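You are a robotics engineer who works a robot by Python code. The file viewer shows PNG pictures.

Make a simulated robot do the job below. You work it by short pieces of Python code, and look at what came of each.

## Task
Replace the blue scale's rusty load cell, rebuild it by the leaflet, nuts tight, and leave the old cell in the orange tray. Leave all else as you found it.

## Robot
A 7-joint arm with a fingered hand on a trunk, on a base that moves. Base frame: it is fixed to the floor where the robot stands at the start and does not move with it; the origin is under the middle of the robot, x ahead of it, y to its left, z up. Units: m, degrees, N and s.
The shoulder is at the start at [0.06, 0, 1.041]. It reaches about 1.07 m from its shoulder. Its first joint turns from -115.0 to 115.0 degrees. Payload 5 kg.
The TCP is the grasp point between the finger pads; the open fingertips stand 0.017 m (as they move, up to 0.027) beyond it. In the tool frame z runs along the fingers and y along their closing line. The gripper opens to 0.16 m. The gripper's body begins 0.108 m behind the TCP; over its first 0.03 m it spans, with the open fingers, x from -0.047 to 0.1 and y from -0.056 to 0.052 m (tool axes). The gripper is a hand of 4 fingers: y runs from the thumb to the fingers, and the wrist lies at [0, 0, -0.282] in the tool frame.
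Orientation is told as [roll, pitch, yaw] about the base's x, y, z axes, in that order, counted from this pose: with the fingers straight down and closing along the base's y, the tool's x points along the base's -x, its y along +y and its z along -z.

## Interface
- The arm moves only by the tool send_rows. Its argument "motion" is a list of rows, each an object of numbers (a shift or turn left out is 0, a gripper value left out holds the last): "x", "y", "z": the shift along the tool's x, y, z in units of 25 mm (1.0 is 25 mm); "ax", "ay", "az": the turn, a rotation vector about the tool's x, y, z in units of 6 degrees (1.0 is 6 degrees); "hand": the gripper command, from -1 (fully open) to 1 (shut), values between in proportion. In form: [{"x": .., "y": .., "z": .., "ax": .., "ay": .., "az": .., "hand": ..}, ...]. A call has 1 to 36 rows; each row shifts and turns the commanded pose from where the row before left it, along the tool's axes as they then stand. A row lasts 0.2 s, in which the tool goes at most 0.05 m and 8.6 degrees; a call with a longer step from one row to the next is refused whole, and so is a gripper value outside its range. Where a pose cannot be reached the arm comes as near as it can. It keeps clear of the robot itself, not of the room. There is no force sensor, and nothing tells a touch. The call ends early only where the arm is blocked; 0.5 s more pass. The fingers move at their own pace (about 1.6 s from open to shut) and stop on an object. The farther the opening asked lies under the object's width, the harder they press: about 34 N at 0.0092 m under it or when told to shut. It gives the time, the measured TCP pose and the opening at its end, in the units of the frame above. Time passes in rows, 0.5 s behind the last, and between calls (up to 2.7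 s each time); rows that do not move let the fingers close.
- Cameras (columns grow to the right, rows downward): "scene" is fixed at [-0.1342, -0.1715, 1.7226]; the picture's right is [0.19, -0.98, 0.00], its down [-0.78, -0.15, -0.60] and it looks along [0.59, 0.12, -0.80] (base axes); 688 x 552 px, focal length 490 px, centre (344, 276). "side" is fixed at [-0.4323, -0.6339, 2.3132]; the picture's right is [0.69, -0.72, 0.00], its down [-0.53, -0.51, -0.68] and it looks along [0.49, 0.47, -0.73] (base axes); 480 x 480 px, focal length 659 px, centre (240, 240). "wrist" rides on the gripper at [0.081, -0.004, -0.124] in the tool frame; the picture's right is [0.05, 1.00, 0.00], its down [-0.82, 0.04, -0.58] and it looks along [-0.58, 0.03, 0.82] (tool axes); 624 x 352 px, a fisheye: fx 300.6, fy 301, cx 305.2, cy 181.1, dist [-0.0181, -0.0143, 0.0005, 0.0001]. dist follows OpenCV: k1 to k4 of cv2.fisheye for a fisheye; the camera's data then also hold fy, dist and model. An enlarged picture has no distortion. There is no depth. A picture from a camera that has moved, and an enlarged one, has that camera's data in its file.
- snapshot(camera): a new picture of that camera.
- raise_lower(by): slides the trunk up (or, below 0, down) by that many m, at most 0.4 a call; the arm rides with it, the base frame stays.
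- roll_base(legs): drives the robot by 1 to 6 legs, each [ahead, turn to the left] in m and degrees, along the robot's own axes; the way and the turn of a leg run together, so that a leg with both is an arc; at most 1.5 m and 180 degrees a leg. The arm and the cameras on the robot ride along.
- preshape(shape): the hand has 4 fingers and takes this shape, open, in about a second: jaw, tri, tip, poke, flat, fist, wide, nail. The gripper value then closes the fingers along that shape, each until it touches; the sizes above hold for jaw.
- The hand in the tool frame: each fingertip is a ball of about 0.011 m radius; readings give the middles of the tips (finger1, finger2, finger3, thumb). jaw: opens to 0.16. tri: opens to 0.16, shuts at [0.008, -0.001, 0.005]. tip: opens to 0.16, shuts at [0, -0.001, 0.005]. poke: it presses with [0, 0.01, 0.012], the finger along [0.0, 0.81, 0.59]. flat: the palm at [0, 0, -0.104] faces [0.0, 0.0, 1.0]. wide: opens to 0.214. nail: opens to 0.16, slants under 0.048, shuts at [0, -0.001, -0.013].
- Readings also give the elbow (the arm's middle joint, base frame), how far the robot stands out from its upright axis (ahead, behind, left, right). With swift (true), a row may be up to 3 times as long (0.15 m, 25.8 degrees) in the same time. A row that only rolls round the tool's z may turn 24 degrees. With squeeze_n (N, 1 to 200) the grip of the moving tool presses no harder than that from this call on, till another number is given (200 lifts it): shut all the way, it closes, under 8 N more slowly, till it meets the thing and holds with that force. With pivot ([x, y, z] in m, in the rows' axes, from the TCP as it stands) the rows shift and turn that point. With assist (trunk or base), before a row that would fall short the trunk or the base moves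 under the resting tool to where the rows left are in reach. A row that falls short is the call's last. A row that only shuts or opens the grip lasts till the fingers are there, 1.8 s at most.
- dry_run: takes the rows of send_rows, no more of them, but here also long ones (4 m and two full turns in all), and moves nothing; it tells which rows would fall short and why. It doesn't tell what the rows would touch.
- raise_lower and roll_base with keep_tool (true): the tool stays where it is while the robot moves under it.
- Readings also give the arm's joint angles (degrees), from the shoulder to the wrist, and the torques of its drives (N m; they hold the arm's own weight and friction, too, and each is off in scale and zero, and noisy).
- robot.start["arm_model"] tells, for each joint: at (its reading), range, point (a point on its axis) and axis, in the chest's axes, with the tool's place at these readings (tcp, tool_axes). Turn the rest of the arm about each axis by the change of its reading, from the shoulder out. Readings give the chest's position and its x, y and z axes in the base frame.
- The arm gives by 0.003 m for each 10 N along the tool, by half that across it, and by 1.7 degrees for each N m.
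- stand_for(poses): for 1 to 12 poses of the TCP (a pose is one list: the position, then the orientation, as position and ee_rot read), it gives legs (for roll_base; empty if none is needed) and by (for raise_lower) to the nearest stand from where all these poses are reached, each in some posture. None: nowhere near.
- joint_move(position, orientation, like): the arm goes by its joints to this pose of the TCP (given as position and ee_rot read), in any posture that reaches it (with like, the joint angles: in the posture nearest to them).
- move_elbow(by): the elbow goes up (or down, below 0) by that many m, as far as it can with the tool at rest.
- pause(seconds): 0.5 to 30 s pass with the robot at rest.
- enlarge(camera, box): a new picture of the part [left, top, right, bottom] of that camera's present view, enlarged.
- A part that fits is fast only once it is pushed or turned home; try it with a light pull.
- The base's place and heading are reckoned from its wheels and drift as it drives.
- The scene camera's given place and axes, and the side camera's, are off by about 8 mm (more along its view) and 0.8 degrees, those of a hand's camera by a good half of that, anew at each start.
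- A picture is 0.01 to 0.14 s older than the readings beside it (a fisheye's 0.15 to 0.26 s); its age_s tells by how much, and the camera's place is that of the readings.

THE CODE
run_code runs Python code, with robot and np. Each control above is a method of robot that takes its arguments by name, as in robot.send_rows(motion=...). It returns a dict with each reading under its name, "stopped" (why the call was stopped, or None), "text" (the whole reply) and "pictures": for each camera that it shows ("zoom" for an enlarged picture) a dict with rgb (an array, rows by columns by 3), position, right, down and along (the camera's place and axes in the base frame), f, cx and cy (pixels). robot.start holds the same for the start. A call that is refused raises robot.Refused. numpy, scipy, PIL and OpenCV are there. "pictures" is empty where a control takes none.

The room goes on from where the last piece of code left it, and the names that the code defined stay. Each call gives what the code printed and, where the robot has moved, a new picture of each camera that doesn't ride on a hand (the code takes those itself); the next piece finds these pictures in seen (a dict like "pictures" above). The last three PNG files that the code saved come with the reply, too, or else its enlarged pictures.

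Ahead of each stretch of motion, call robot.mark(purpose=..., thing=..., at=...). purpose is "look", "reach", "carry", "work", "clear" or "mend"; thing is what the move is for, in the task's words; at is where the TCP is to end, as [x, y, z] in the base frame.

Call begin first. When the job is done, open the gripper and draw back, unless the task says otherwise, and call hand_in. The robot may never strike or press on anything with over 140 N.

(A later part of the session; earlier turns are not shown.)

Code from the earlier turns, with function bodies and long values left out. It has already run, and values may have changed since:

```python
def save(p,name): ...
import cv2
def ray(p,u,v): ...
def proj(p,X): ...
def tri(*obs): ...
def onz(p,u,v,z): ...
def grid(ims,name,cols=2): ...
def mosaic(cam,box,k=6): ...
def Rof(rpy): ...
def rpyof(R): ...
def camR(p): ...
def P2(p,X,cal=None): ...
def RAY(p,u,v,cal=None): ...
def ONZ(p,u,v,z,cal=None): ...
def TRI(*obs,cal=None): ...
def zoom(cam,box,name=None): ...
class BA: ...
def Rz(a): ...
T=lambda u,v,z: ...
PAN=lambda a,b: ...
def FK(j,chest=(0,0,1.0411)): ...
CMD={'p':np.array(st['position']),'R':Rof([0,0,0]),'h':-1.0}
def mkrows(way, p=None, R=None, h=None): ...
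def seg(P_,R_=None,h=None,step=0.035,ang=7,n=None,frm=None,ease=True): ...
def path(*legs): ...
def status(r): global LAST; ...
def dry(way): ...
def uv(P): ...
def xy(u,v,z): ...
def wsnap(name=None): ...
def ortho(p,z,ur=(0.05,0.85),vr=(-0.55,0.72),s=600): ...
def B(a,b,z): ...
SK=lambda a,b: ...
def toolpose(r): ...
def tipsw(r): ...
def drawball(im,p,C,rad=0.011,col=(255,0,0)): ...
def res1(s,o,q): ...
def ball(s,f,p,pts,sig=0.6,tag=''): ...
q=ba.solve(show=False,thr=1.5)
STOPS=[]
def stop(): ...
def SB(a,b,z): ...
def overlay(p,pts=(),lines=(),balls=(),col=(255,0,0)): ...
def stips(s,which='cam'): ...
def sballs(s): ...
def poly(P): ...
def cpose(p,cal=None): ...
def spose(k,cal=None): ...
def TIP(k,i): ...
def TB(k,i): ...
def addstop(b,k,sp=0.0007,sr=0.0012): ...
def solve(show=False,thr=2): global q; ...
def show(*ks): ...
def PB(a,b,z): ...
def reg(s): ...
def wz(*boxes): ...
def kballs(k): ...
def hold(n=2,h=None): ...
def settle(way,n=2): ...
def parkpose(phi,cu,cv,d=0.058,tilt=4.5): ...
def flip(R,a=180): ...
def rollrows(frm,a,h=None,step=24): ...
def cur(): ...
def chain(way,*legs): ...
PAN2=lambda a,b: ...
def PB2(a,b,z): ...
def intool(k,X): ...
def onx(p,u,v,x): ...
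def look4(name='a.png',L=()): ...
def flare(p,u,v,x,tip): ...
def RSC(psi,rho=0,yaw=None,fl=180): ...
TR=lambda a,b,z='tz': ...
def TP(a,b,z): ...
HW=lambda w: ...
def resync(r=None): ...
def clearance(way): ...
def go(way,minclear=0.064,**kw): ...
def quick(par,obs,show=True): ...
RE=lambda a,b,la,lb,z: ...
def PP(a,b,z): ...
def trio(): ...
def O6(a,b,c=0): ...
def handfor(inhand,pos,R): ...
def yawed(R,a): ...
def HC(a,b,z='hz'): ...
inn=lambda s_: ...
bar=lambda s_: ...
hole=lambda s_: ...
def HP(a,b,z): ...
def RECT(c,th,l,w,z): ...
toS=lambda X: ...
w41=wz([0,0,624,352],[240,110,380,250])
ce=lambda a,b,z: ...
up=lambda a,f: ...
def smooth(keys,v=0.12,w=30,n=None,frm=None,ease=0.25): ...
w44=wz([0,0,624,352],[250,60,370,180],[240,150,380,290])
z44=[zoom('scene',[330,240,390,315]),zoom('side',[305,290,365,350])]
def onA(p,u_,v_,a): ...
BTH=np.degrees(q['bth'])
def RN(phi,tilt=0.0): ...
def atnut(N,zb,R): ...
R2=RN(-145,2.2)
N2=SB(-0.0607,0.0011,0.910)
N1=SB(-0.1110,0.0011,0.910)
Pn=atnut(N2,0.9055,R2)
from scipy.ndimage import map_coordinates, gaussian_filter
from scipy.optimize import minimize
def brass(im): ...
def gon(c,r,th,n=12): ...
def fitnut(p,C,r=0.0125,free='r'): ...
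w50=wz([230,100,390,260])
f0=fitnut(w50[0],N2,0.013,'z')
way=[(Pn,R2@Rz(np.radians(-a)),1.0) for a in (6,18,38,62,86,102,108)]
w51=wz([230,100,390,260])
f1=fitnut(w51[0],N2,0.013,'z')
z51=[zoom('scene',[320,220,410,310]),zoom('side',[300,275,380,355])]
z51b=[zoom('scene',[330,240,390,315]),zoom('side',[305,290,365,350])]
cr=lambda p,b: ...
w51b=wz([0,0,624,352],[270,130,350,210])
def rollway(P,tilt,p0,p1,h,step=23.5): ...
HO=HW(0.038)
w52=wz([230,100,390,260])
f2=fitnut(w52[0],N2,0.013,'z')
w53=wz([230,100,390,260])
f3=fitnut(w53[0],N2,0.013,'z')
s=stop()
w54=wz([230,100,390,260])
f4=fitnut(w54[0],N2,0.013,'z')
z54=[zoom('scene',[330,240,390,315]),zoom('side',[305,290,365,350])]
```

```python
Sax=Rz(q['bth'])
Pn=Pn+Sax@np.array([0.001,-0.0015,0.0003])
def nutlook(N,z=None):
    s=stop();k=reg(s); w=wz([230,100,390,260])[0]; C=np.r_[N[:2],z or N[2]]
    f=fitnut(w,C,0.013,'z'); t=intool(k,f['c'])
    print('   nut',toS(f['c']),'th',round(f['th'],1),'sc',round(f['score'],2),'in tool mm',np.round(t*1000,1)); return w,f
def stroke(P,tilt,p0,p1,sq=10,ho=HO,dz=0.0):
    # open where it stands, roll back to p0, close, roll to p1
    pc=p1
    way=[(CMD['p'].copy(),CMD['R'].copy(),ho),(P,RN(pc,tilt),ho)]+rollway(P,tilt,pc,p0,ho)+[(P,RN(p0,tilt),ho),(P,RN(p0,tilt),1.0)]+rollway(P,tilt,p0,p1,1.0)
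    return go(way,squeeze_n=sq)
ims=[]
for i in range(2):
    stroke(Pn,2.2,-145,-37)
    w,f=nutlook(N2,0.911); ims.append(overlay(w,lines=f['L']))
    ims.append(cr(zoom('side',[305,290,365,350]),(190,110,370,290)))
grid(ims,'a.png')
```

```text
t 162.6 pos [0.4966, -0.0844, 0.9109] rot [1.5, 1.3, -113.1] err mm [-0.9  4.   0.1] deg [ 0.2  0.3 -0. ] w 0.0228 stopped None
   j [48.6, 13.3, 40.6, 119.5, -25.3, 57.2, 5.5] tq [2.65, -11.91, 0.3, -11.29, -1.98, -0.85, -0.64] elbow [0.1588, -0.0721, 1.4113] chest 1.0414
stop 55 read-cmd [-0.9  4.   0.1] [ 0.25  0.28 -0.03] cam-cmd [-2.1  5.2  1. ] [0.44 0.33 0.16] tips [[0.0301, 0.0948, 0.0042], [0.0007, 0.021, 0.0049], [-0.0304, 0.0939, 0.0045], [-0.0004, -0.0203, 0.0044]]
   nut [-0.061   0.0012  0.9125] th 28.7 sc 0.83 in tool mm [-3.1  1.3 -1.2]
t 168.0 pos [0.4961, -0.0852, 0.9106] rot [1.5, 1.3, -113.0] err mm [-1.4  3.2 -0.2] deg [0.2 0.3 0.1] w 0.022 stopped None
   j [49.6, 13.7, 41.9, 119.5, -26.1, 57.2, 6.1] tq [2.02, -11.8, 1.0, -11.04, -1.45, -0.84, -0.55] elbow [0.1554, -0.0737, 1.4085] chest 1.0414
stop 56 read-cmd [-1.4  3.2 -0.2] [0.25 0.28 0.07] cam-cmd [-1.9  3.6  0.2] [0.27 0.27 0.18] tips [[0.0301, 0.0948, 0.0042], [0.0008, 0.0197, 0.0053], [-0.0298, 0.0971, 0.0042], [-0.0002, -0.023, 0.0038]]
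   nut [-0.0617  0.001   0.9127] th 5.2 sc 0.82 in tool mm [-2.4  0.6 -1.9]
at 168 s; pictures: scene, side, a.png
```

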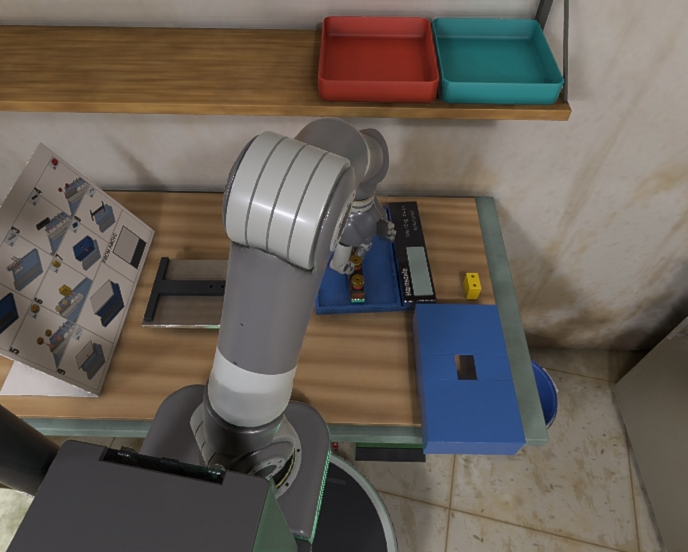

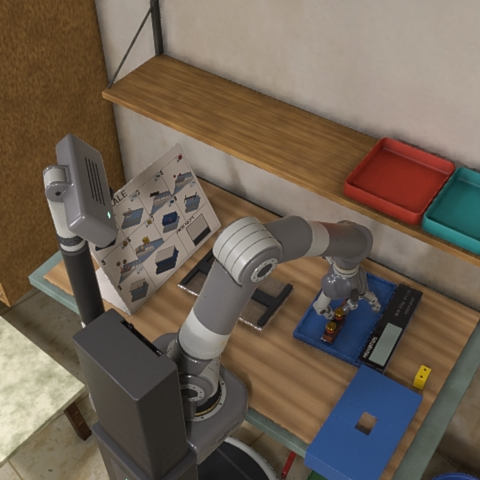

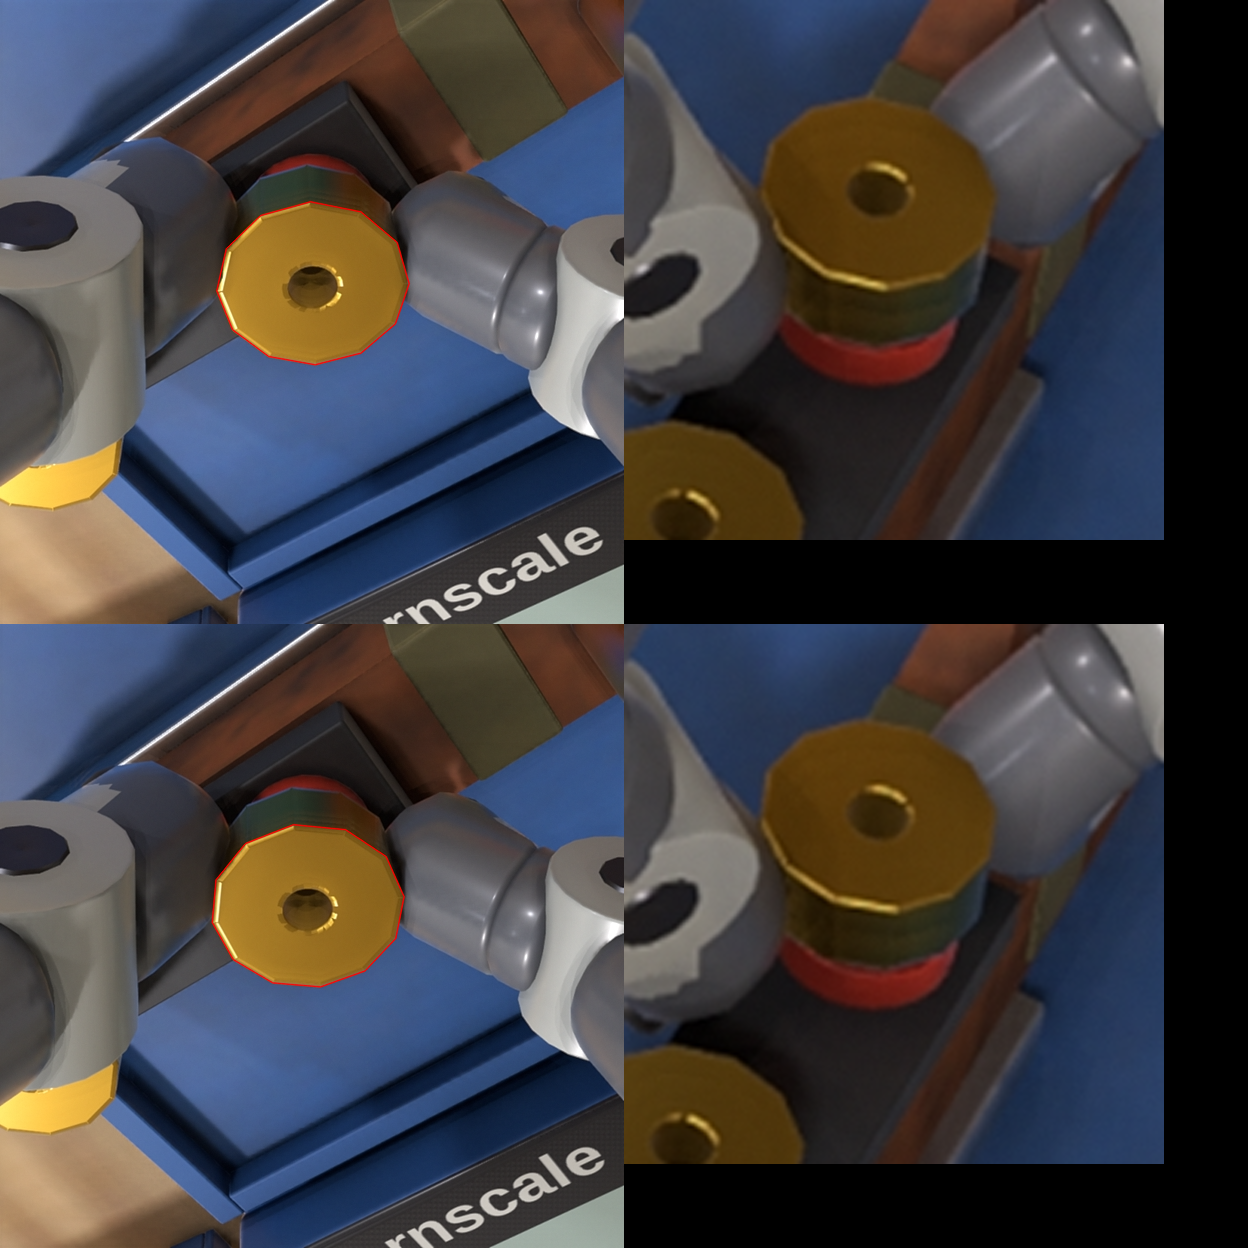

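```python
ims=[]
def ph(way,**kw):
    go(way,**kw); w,f=nutlook(N2,0.9115); ims.append(overlay(w,lines=f['L'],pts=[spose(STOPS[-1]['key'])[0]]))
ph([(Pn,CMD['R'],HO)])
ph(settle(rollway(Pn,2.2,-37,-145,HO),1))
ph([(Pn,R2,1.0)]*2,squeeze_n=10)
ph(settle(rollway(Pn,2.2,-145,-91,1.0,18),1))
ph(settle(rollway(Pn,2.2,-91,-42,1.0,18),1))
grid(ims,'a.png',3)
```

```text
t 169.5 pos [0.4965, -0.0886, 0.9101] rot [1.6, 1.1, -113.3] err mm [-1.  -0.2 -0.7] deg [ 0.   0.3 -0.2] w 0.0374 stopped None
   j [49.5, 13.6, 41.7, 119.5, -26.4, 57.1, 6.5] tq [-0.45, -11.61, 3.05, -10.0, -0.16, -0.01, -0.29] elbow [0.1554, -0.0737, 1.4085] chest 1.0412
stop 57 read-cmd [-1.  -0.2 -0.7] [ 0.03  0.27 -0.23] cam-cmd [-1.6  2.6 -0.6] [-0.04  0.21  0.09] tips [[0.0301, 0.123, -0.013], [0.0001, 0.029, 0.0065], [-0.0296, 0.1227, -0.0144], [0.0004, -0.0315, 0.0042]]
   nut [-0.0624  0.0011  0.9124] th 3.0 sc 0.86 in tool mm [-0.9 -1.2 -2.3]
t 171.2 pos [0.496, -0.0897, 0.9113] rot [-1.8, 1.4, 138.8] err mm [-1.5 -1.3  0.5] deg [ 0.1 -0.1 -0.1] w 0.0387 stopped None
   j [35.6, 11.3, 25.7, 119.5, -20.5, 56.3, 109.4] tq [-0.55, -12.85, 3.06, -8.82, 0.3, 0.51, -0.28] elbow [0.1608, -0.051, 1.4122] chest 1.0408
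stop 58 read-cmd [-1.5 -1.3  0.5] [ 0.08 -0.07 -0.09] cam-cmd [-0.6 -1.1 -0. ] [ 0.02 -0.13  0.03] tips [[0.0301, 0.123, -0.013], [-0.001, 0.0303, 0.0059], [-0.0306, 0.1253, -0.0157], [0.0004, -0.0315, 0.0042]]
   nut [-6.240e-02  2.000e-04  9.123e-01] th 3.3 sc 0.79 in tool mm [-1.9  0.1 -1.3]
t 176.5 pos [0.4964, -0.0896, 0.911] rot [-1.6, 1.5, 139.3] err mm [-1.1 -1.2  0.2] deg [-0.1 -0.   0.4] w 0.0289 stopped None
   j [35.5, 11.4, 25.8, 119.5, -20.8, 56.3, 109.2] tq [-1.05, -12.49, 2.67, -8.3, 0.47, 1.1, -0.13] elbow [0.1639, -0.0527, 1.4151] chest 1.0408
stop 59 read-cmd [-1.1 -1.2  0.2] [-0.14 -0.01  0.4 ] cam-cmd [1.1 0.5 0.8] [-0.19 -0.08  0.51] tips [[0.0293, 0.0954, 0.0049], [0.0, 0.0294, 0.0058], [-0.0292, 0.0942, 0.004], [0.0004, -0.0231, 0.0039]]
   nut [-6.120e-02  8.000e-04  9.126e-01] th 3.4 sc 0.75 in tool mm [-2.   0.1 -1.3]
t 180.3 pos [0.4969, -0.0864, 0.9112] rot [-0.2, 2.1, -166.7] err mm [-0.6  2.   0.4] deg [0.3 0.2 0.4] w 0.0245 stopped None
   j [40.3, 11.9, 31.1, 119.5, -22.0, 56.7, 56.2] tq [1.74, -12.76, 0.57, -11.46, -1.05, -0.44, -0.36] elbow [0.1583, -0.0595, 1.4088] chest 1.0408
stop 60 read-cmd [-0.6  2.   0.4] [0.3  0.17 0.39] cam-cmd [-0.6  1.9  0.5] [0.19 0.05 0.5 ] tips [[0.0293, 0.0954, 0.0049], [0.0005, 0.0217, 0.0042], [-0.0292, 0.0942, 0.004], [0.0005, -0.0211, 0.004]]
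   nut [-6.420e-02  1.000e-04  9.086e-01] th 11.5 sc 0.68 in tool mm [-4.2  1.6  2.5]
t 181.2 pos [0.4948, -0.0866, 0.9103] rot [1.4, 1.2, -117.9] err mm [-2.7  1.8 -0.5] deg [0.  0.4 0.2] w 0.0241 stopped None
   j [47.8, 13.1, 39.7, 119.4, -25.5, 57.5, 10.2] tq [0.97, -12.36, 1.13, -12.08, -1.0, -1.32, -0.3] elbow [0.1555, -0.0694, 1.4107] chest 1.0395
stop 61 read-cmd [-2.7  1.8 -0.5] [0.04 0.37 0.17] cam-cmd [-2.4  2.6  0.1] [-0.03  0.45  0.33] tips [[0.0293, 0.0954, 0.0049], [0.0005, 0.0222, 0.005], [-0.0292, 0.0942, 0.004], [0.0005, -0.0211, 0.004]]
   nut [-0.0618  0.001   0.9123] th 27.9 sc 0.74 in tool mm [-1.   1.  -1.7]
at 181 s; pictures: scene, side, a.png
```

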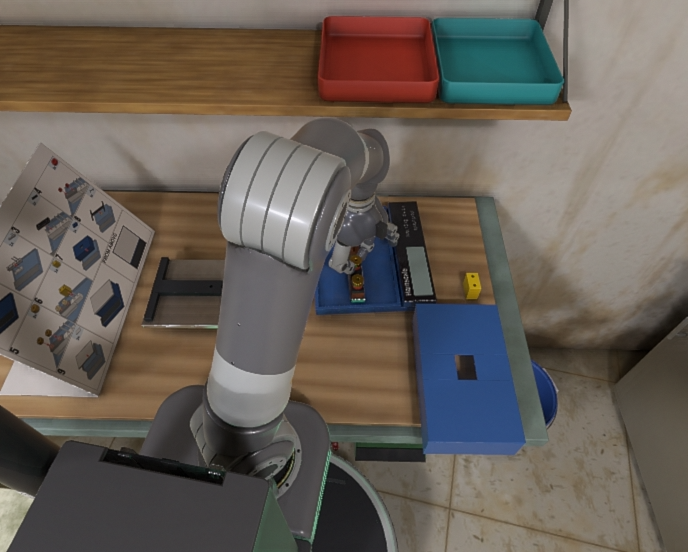

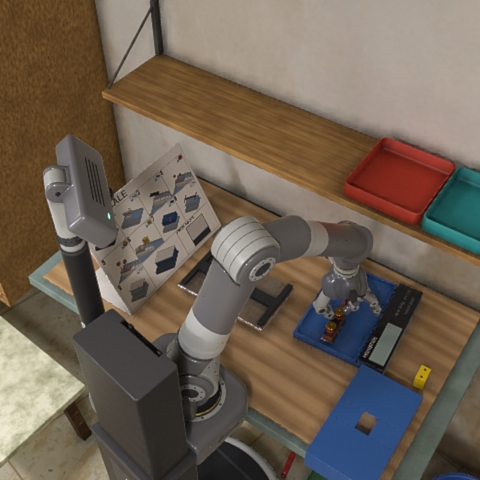

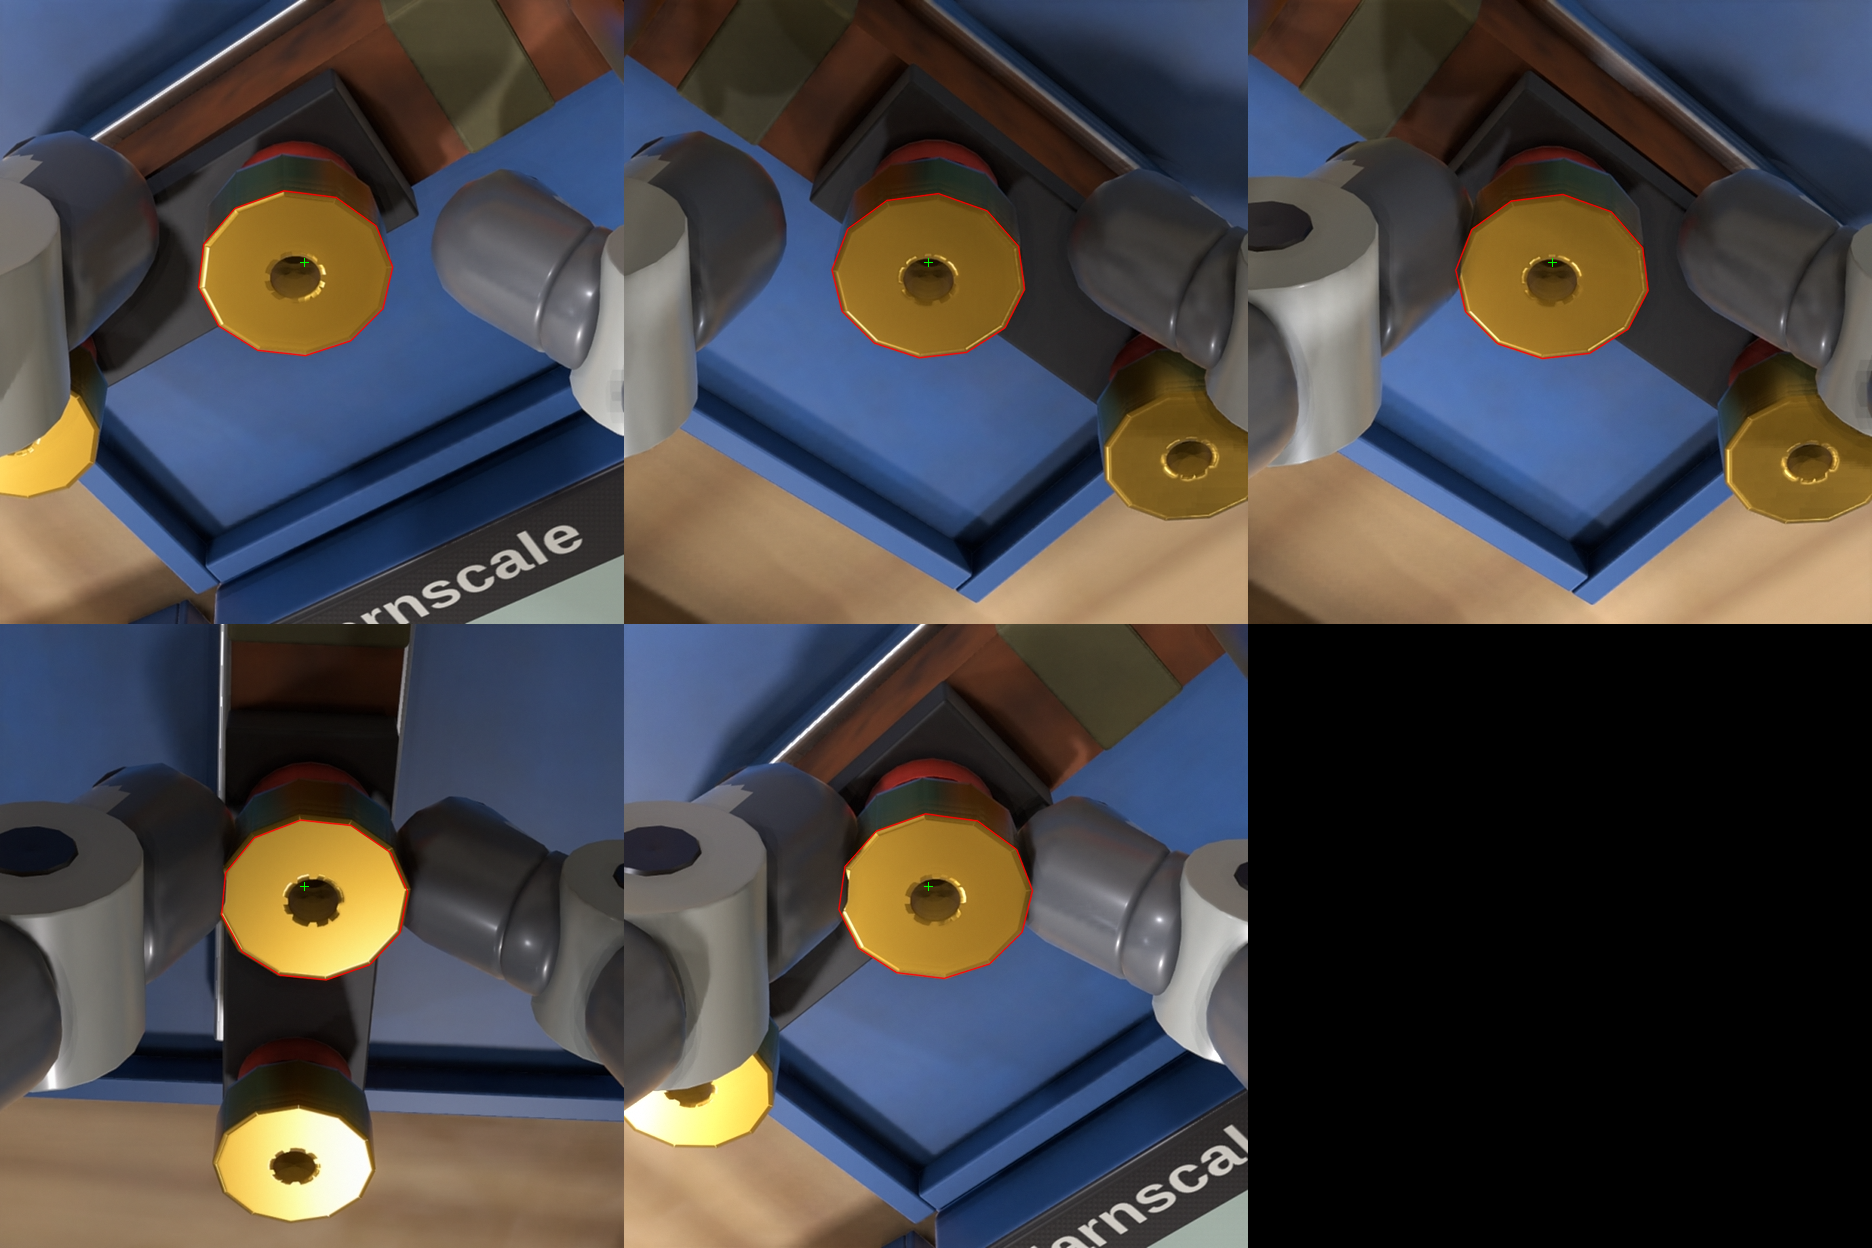

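```python
k='s61'
pw=wz([295,155,325,185],[280,130,340,190])
zs=[zoom('side',[330,302,350,322]),zoom('scene',[346,252,366,276])]
crop=lambda p,c,r,f:cv2.resize(p['rgb'][c[1]-r:c[1]+r,c[0]-r:c[0]+r],None,fx=f,fy=f,interpolation=cv2.INTER_CUBIC)
g=lambda im:np.uint8(255*(im/255.)**0.55)
grid([g(pw[0]['rgb']),g(pw[1]['rgb']),g(crop(w41[1],(263,405),50,6)),g(crop(w44[2],(269,246),40,7.5)),g(zs[0]['rgb']),g(zs[1]['rgb'])],'a.png',3)
```

```text
at 181 s; pictures: none, as the robot has not moved
```

View a.png

```text
The path a.png is not an absolute path, it should start with `/`. Maybe you meant /a.png?
```

```python
rs=lambda im:cv2.resize(im,(600,600),interpolation=cv2.INTER_CUBIC)
grid([rs(i) for i in [g(pw[0]['rgb']),g(pw[1]['rgb']),g(crop(w41[1],(263,405),50,6)),g(crop(w44[2],(269,246),40,7.5)),g(zs[0]['rgb']),g(zs[1]['rgb'])]],'a.png',3)
```

```text
at 181 s; pictures: a.png
```

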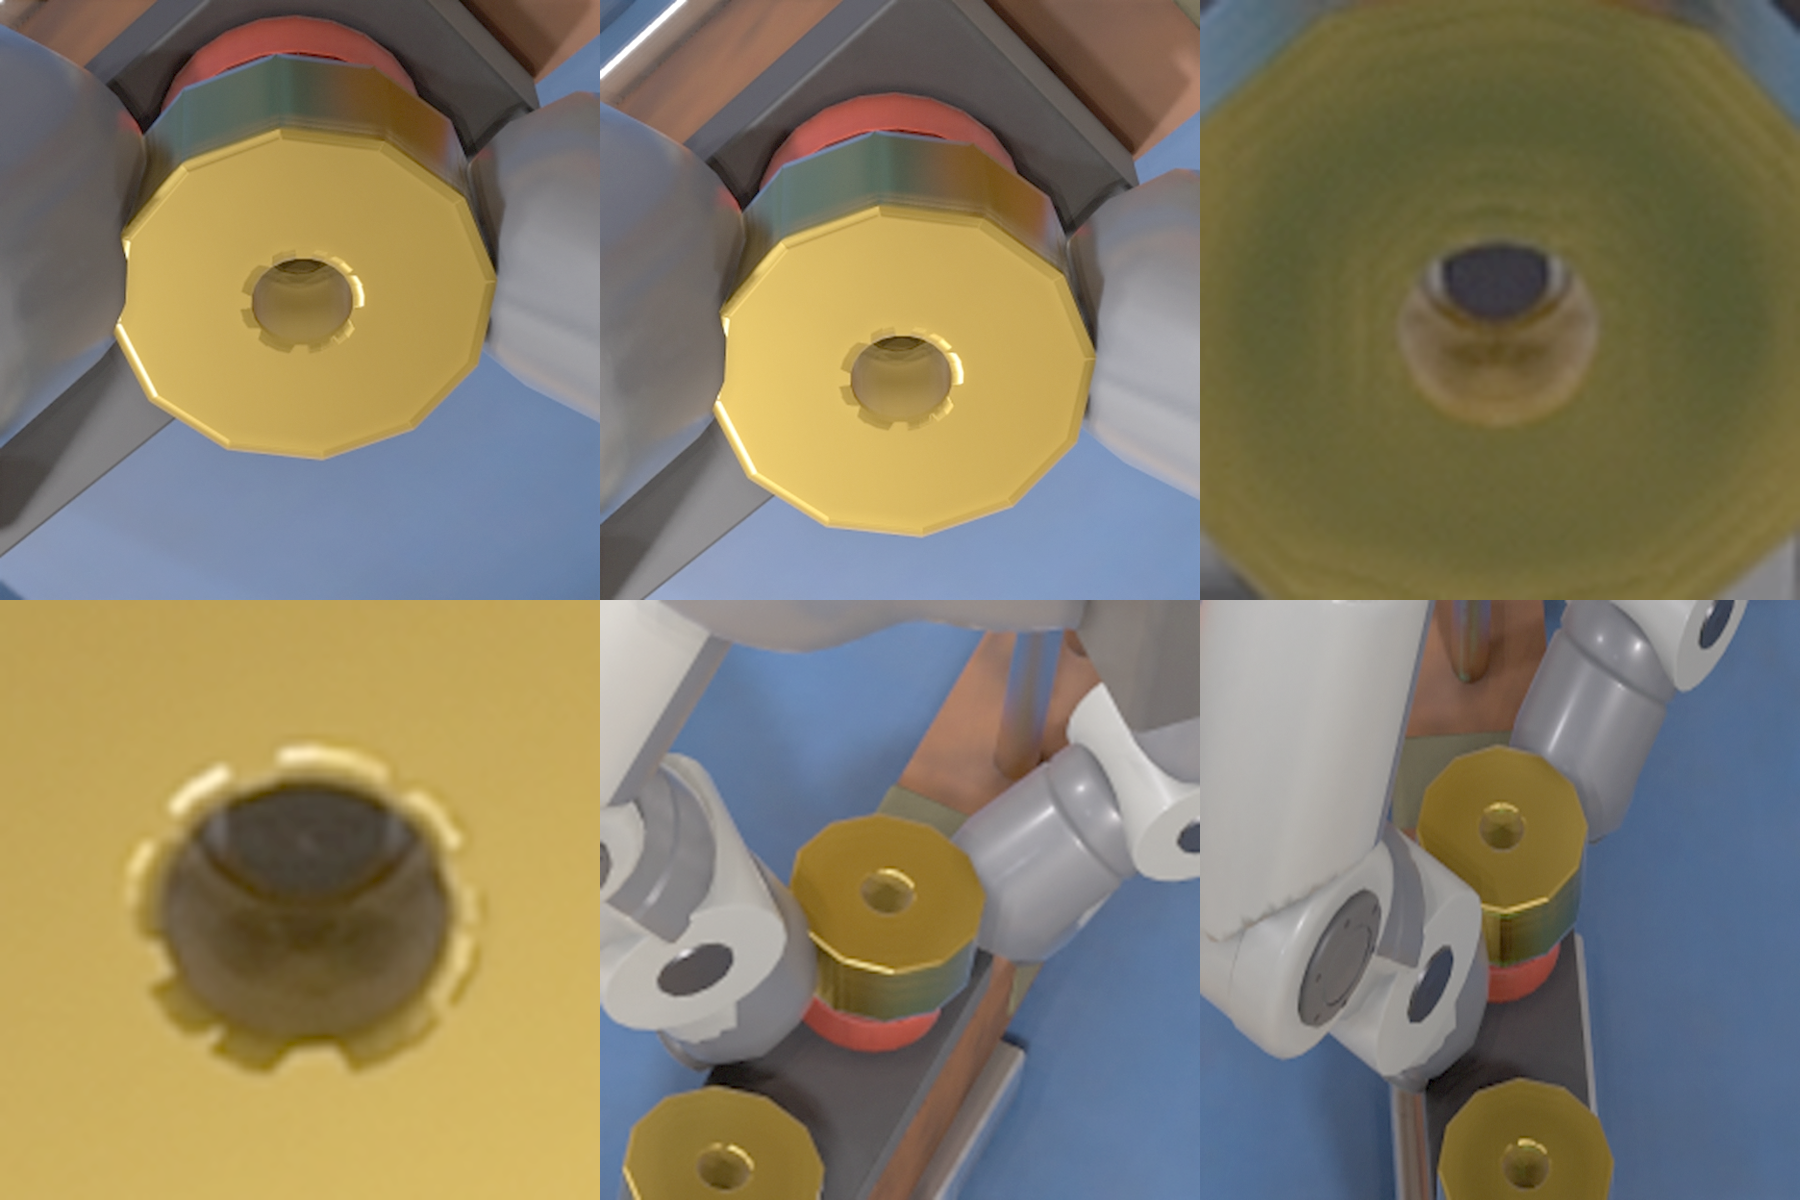

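```python
Pn=Pn+Sax@np.array([-0.0008,0.0006,0.0017])
def stroke(P,tilt,p0,p1,pc=None,sq=10,ho=HO,quiet=False):
    pc=p1 if pc is None else pc
    back=rollway(P,tilt,pc,p0,ho)
    way=[(CMD['p'].copy(),CMD['R'].copy(),ho)]
    if np.linalg.norm(P-CMD['p'])>1e-5: way+=[(P,RN(pc,tilt),ho)]
    way+=back+[back[-1],(P,RN(p0,tilt),1.0)]+rollway(P,tilt,p0,p1,1.0)
    return go(way,squeeze_n=sq,quiet=quiet)
print(clearance([(Pn+[0,0,0.004],RN(-90,2.2),1)]))
ims=[]
for i in range(3):
    stroke(Pn,2.2,-135,-45,pc=-42 if i==0 else None)
    w,f=nutlook(N2,0.913); ims.append(overlay(w,lines=f['L'],pts=[spose(STOPS[-1]['key'])[0]]))
    ims.append(cr(zoom('side',[305,290,365,350]),(190,110,370,290)))
grid([rs(i) for i in ims[0::2]+ims[1::2]],'a.png',3)
```

```text
0.06822894658678032
t 186.0 pos [0.4953, -0.0872, 0.9119] rot [1.7, 1.1, -120.5] err mm [-1.3  0.8 -0.6] deg [-0.3  0.1  0.6] w 0.0212 stopped None
   j [48.1, 12.8, 39.9, 119.7, -25.4, 57.0, 12.9] tq [-1.48, -10.91, 3.33, -11.7, 0.0, -0.68, -0.31] elbow [0.1568, -0.068, 1.4119] chest 1.0396
stop 62 read-cmd [-1.3  0.8 -0.6] [-0.3   0.15  0.56] cam-cmd [-1.5  1.1 -0. ] [-0.21  0.    0.58] tips [[0.0295, 0.1009, 0.0016], [-0.0003, 0.0209, 0.0065], [-0.0302, 0.1013, 0.002], [0.0005, -0.0211, 0.004]]
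   nut [-0.0618  0.0011  0.9134] th 19.8 sc 0.73 in tool mm [-0.2  0.3 -1.2]
t 190.4 pos [0.495, -0.0876, 0.9123] rot [1.7, 1.3, -121.0] err mm [-1.6  0.4 -0.2] deg [-0.1  0.   0.1] w 0.0216 stopped None
   j [48.6, 12.8, 40.3, 119.8, -25.3, 57.0, 13.2] tq [-0.77, -11.58, 2.74, -11.42, -0.12, -0.64, -0.31] elbow [0.1568, -0.067, 1.4133] chest 1.0399
stop 63 read-cmd [-1.6  0.4 -0.2] [-0.12  0.04  0.06] cam-cmd [-1.6  0.4 -0.6] [-0.15 -0.03  0.3 ] tips [[0.0299, 0.1051, 0.001], [-0.0003, 0.0209, 0.0065], [-0.0302, 0.1013, 0.002], [0.0005, -0.0211, 0.004]]
   nut [-6.15e-02  8.00e-04  9.13e-01] th 16.5 sc 0.73 in tool mm [ 0.4  0.6 -0.9]
t 195.4 pos [0.4948, -0.0878, 0.9123] rot [1.5, 1.5, -121.1] err mm [-1.8  0.2 -0.2] deg [ 0.2  0.1 -0. ] w 0.0216 stopped None
   j [47.0, 12.5, 38.4, 119.6, -24.4, 57.2, 12.4] tq [-1.71, -11.72, 3.36, -10.13, 0.06, -0.06, -0.41] elbow [0.1526, -0.0641, 1.413] chest 1.0396
stop 64 read-cmd [-1.8  0.2 -0.2] [ 0.15  0.11 -0.03] cam-cmd [-1.7  1.1  0.4] [0.17 0.14 0.16] tips [[0.0299, 0.0983, 0.0034], [0.0004, 0.0195, 0.0057], [-0.03, 0.0988, 0.0037], [0.0006, -0.0218, 0.0039]]
   nut [-0.0618  0.0013  0.913 ] th 16.8 sc 0.73 in tool mm [ 0.3  0.2 -0.4]
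at 195 s; pictures: scene, side, a.png
```

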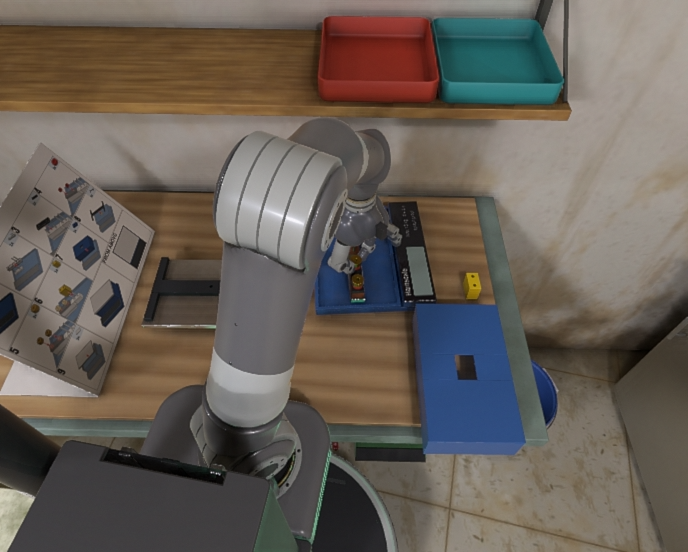

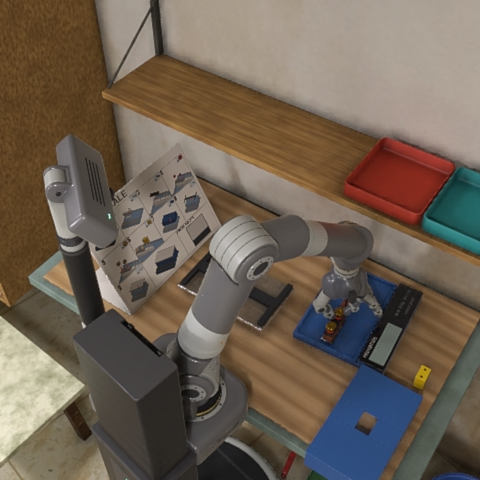

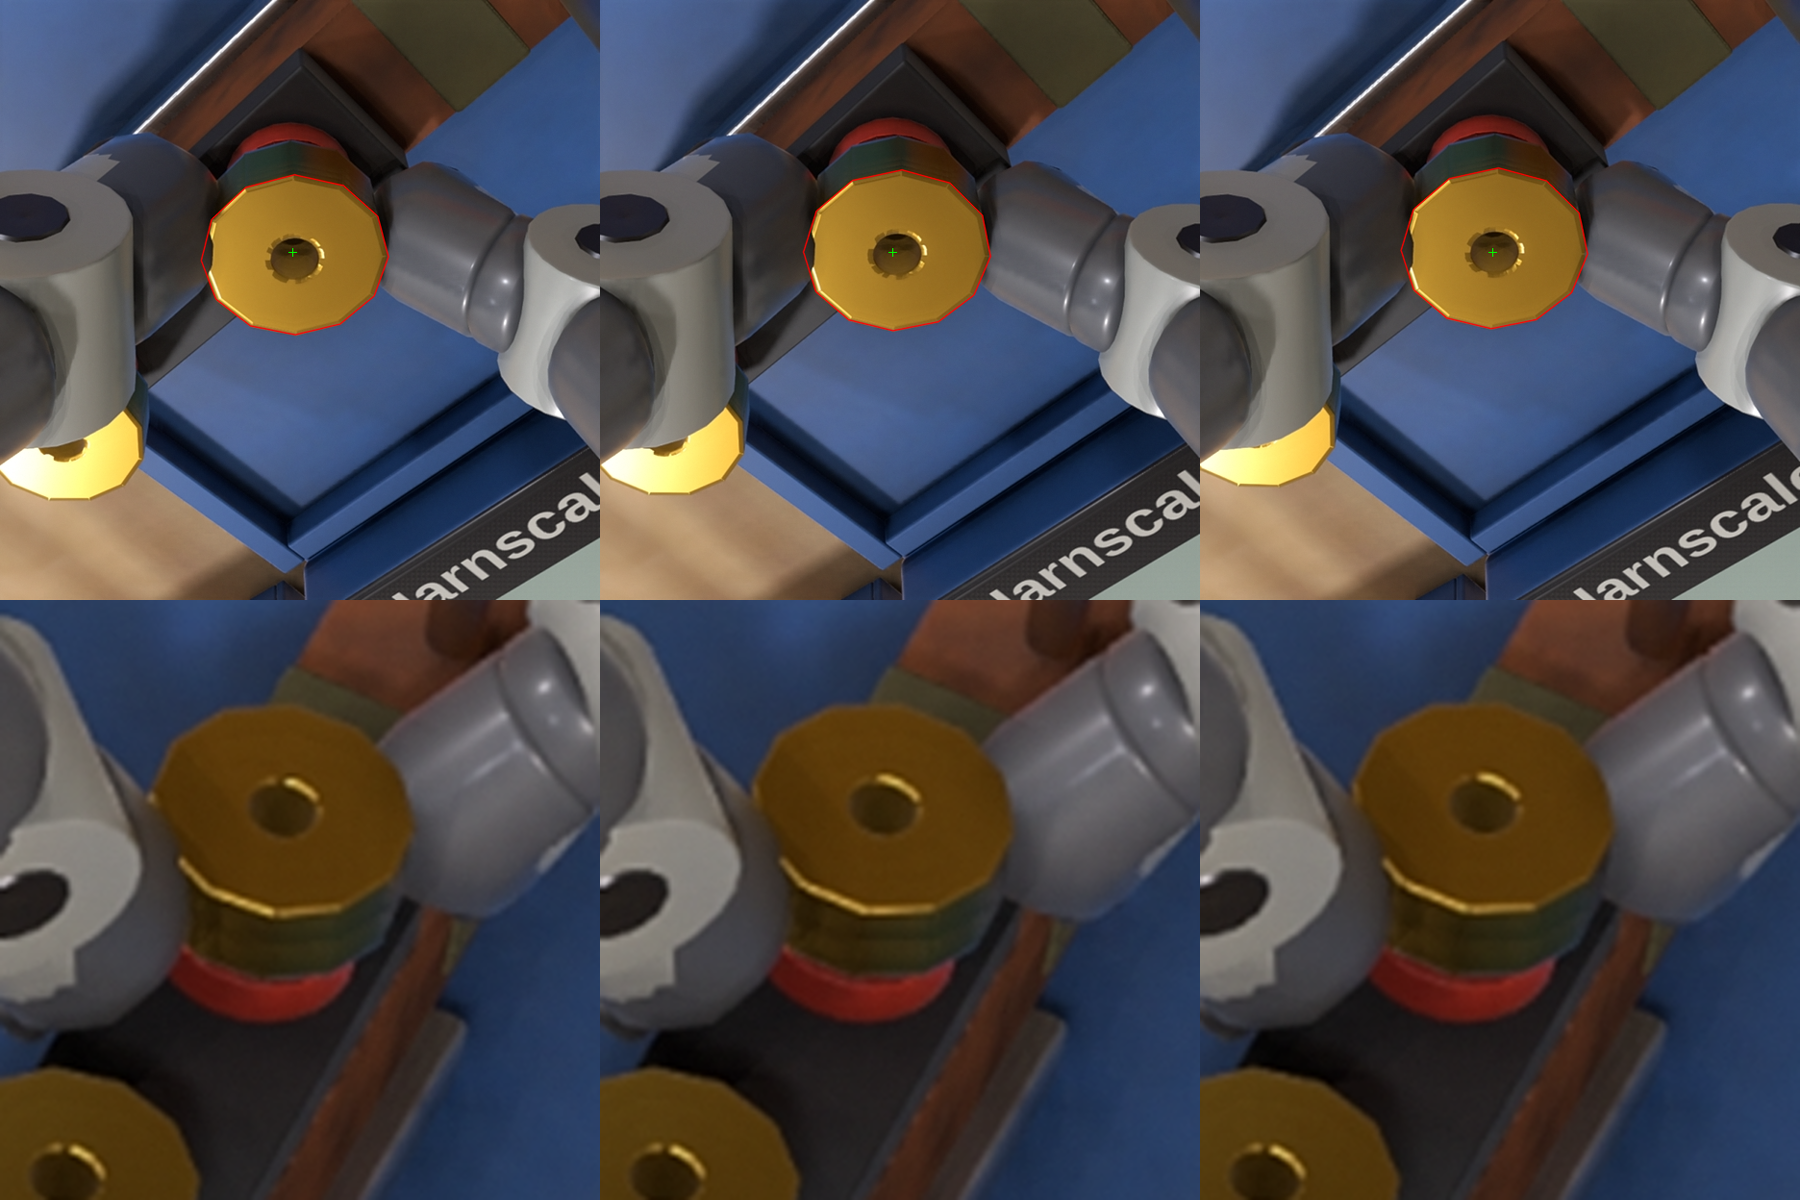

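```python
def fitz(p,C,r=0.0131):
    G=brass(p['rgb']); t=np.linspace(0.1,0.9,7)[:,None,None]
    def sc(x,d=0.0003):
        o=[]
        for dr in (-d,d):
            V=gon(np.r_[C[:2],x[0]]+Sax[:,1]*x[2],r+dr,x[1]); P=P2(p,(V*(1-t)+np.roll(V,-1,0)*t).reshape(-1,3))-0.5; o.append(map_coordinates(G,P.T[::-1],order=1,mode='nearest'))
        return -np.mean(np.tanh((o[0]-o[1])/60))
    S=np.array([1e-3,0.1,1e-3]); best=None
    for th in np.radians([0,10,20]):
      for dz in (-0.001,0.001):
        x=np.r_[C[2]+dz,th,0]
        for d in (0.001,0.0003): x=minimize(lambda y:sc(y*S,d),x/S,method='Nelder-Mead',options=dict(xatol=0.005,fatol=1e-5,initial_simplex=np.vstack([x/S,x/S+np.eye(3)*0.6]))).x*S
        if best is None or sc(x)<best[0]: best=(sc(x),x)
    return best[1][0],(np.degrees(best[1][1])-BTH)%30,best[1][2],-best[0]
N2s=SB(-0.0613,-0.0001,0.910); N1s=SB(-0.1114,0,0.910)
def nutz(Ns,z):
    ps=[zoom('side',[305,290,365,350]),zoom('scene',[330,240,390,315])]
    o=[fitz(p,np.r_[Ns[:2],z]) for p in ps]; print('   z side/scene',[np.round(x,4) for x in o]); return o[0][0],ps
print(fitz(z44[1],N2s),fitz(z44[0],N2s),fitz(z51b[1],N2s),fitz(z54[1],N2s))
zn,_=nutz(N2s,0.912)
def stroke(P,tilt,p0,p1,pc=None,sq=10,ho=HO,dz=0.0,quiet=False):
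    pc=p1 if pc is None else pc
    back=rollway(P,tilt,pc,p0,ho)
    way=[(CMD['p'].copy(),CMD['R'].copy(),ho)]
    if np.linalg.norm(P-CMD['p'])>1e-5: way+=[(P,RN(pc,tilt),ho)]
    way+=back+[back[-1],(P,RN(p0,tilt),1.0)]
    if dz: way+=[(P+[0,0,dz],RN(p0,tilt),1.0)]
    way+=rollway(P+[0,0,dz],tilt,p0,p1,1.0)
    return go(way,squeeze_n=sq,quiet=quiet)
ims=[]
for i in range(3):
    Pn=Pn+[0,0,0.0002]
    stroke(Pn,2.2,-135,-45,dz=0.0015)
    w,f=nutlook(N2,0.913); ims.append(overlay(w,lines=f['L'],pts=[spose(STOPS[-1]['key'])[0]]))
    z_,ps=nutz(N2s,zn+0.0005); ims.append(cr(ps[0],(190,110,370,290)))
    rise=z_-zn; zn=z_; print('   rise',rise)
    if rise>0.0008 or rise<0.00005: break
grid([rs(i) for i in ims[0::2]+ims[1::2]],'a.png',len(ims)//2)
```

```text
(np.float64(0.9100366333253267), np.float64(28.871565121484622), np.float64(-2.058298605619121e-06), np.float64(0.501056692778624)) (np.float64(0.9103162373255836), np.float64(29.406309237789145), np.float64(-0.0002791321043847833), np.float64(0.5350207259749401)) (np.float64(0.9102968011981966), np.float64(3.758095924871574), np.float64(-1.67580947294322e-05), np.float64(0.4646905080650072)) (np.float64(0.909924407431271), np.float64(28.65419733025167), np.float64(0.00036708339460505857), np.float64(0.4288379720451952))
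   z side/scene [array([9.11400e-01, 1.76822e+01, 4.00000e-04, 4.47700e-01]), array([ 9.11800e-01,  1.78962e+01, -1.00000e-04,  3.86700e-01])]
t 200.7 pos [0.4954, -0.0889, 0.9126] rot [1.6, 1.2, -120.9] err mm [-1.2 -0.9 -1.6] deg [-0.2  0.2  0.2] w 0.0187 stopped None
   j [47.4, 12.6, 39.0, 119.6, -25.0, 57.2, 12.7] tq [-1.79, -12.7, 4.56, -10.52, 0.45, 0.07, -0.34] elbow [0.1557, -0.0679, 1.4122] chest 1.0415
stop 65 read-cmd [-1.2 -0.9 -1.6] [-0.16  0.18  0.17] cam-cmd [-1.8 -0.2  0.6] [-0.14  0.23  0.31] tips [[0.03, 0.0979, 0.0028], [-0.0004, 0.0197, 0.0079], [-0.0302, 0.0984, 0.0033], [0.0006, -0.0218, 0.0039]]
   nut [-6.230e-02  1.000e-04  9.139e-01] th 17.2 sc 0.74 in tool mm [ 0.  -0.1 -0.2]
   z side/scene [array([9.11800e-01, 1.64262e+01, 3.00000e-04, 4.38700e-01]), array([ 9.12000e-01,  1.72332e+01, -1.00000e-04,  3.78800e-01])]
   rise 0.0003077715004176085
t 206.0 pos [0.4951, -0.0888, 0.9125] rot [1.5, 1.3, -120.6] err mm [-1.5 -0.8 -1.9] deg [-0.   0.2  0.5] w 0.0203 stopped None
   j [47.6, 12.7, 39.2, 119.5, -24.9, 57.3, 12.2] tq [-1.71, -12.27, 4.6, -12.51, 0.42, -0.55, -0.36] elbow [0.1562, -0.0643, 1.4122] chest 1.0414
stop 66 read-cmd [-1.5 -0.8 -1.9] [-0.02  0.21  0.47] cam-cmd [-1.5  1.3 -1.4] [0.   0.04 0.64] tips [[0.0303, 0.0943, 0.0042], [-0.0004, 0.0202, 0.0053], [-0.0305, 0.0948, 0.0051], [0.0006, -0.0218, 0.0039]]
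   nut [-0.0618  0.001   0.9134] th 17.9 sc 0.72 in tool mm [ 0.3  0.1 -0.6]
   z side/scene [array([9.12000e-01, 1.78599e+01, 4.00000e-04, 4.46800e-01]), array([ 9.12300e-01,  1.95287e+01, -1.00000e-04,  3.78400e-01])]
   rise 0.0002590049477722012
t 211.1 pos [0.4954, -0.089, 0.9124] rot [1.8, 1.4, -120.7] err mm [-1.2 -1.  -2.2] deg [-0.1 -0.1  0.4] w 0.0191 stopped None
   j [47.6, 12.5, 39.1, 119.8, -24.8, 56.9, 12.4] tq [-1.26, -12.13, 3.34, -11.66, 0.17, -0.07, -0.32] elbow [0.1585, -0.0676, 1.4135] chest 1.0415
stop 67 read-cmd [-1.2 -1.  -2.2] [-0.09 -0.09  0.36] cam-cmd [-1.2  0.3 -1.2] [-0.16 -0.06  0.6 ] tips [[0.0303, 0.0994, 0.0022], [-0.0002, 0.0204, 0.0074], [-0.0305, 0.0967, 0.0042], [0.0006, -0.0218, 0.0039]]
   nut [-6.170e-02  9.000e-04  9.142e-01] th 18.3 sc 0.72 in tool mm [ 0.7 -0.3 -1.3]
   z side/scene [array([9.12200e-01, 1.92422e+01, 4.00000e-04, 4.57600e-01]), array([ 9.12600e-01,  1.85972e+01, -1.00000e-04,  3.84300e-01])]
   rise 0.00021208304684927626
at 211 s; pictures: scene, side, a.png
```

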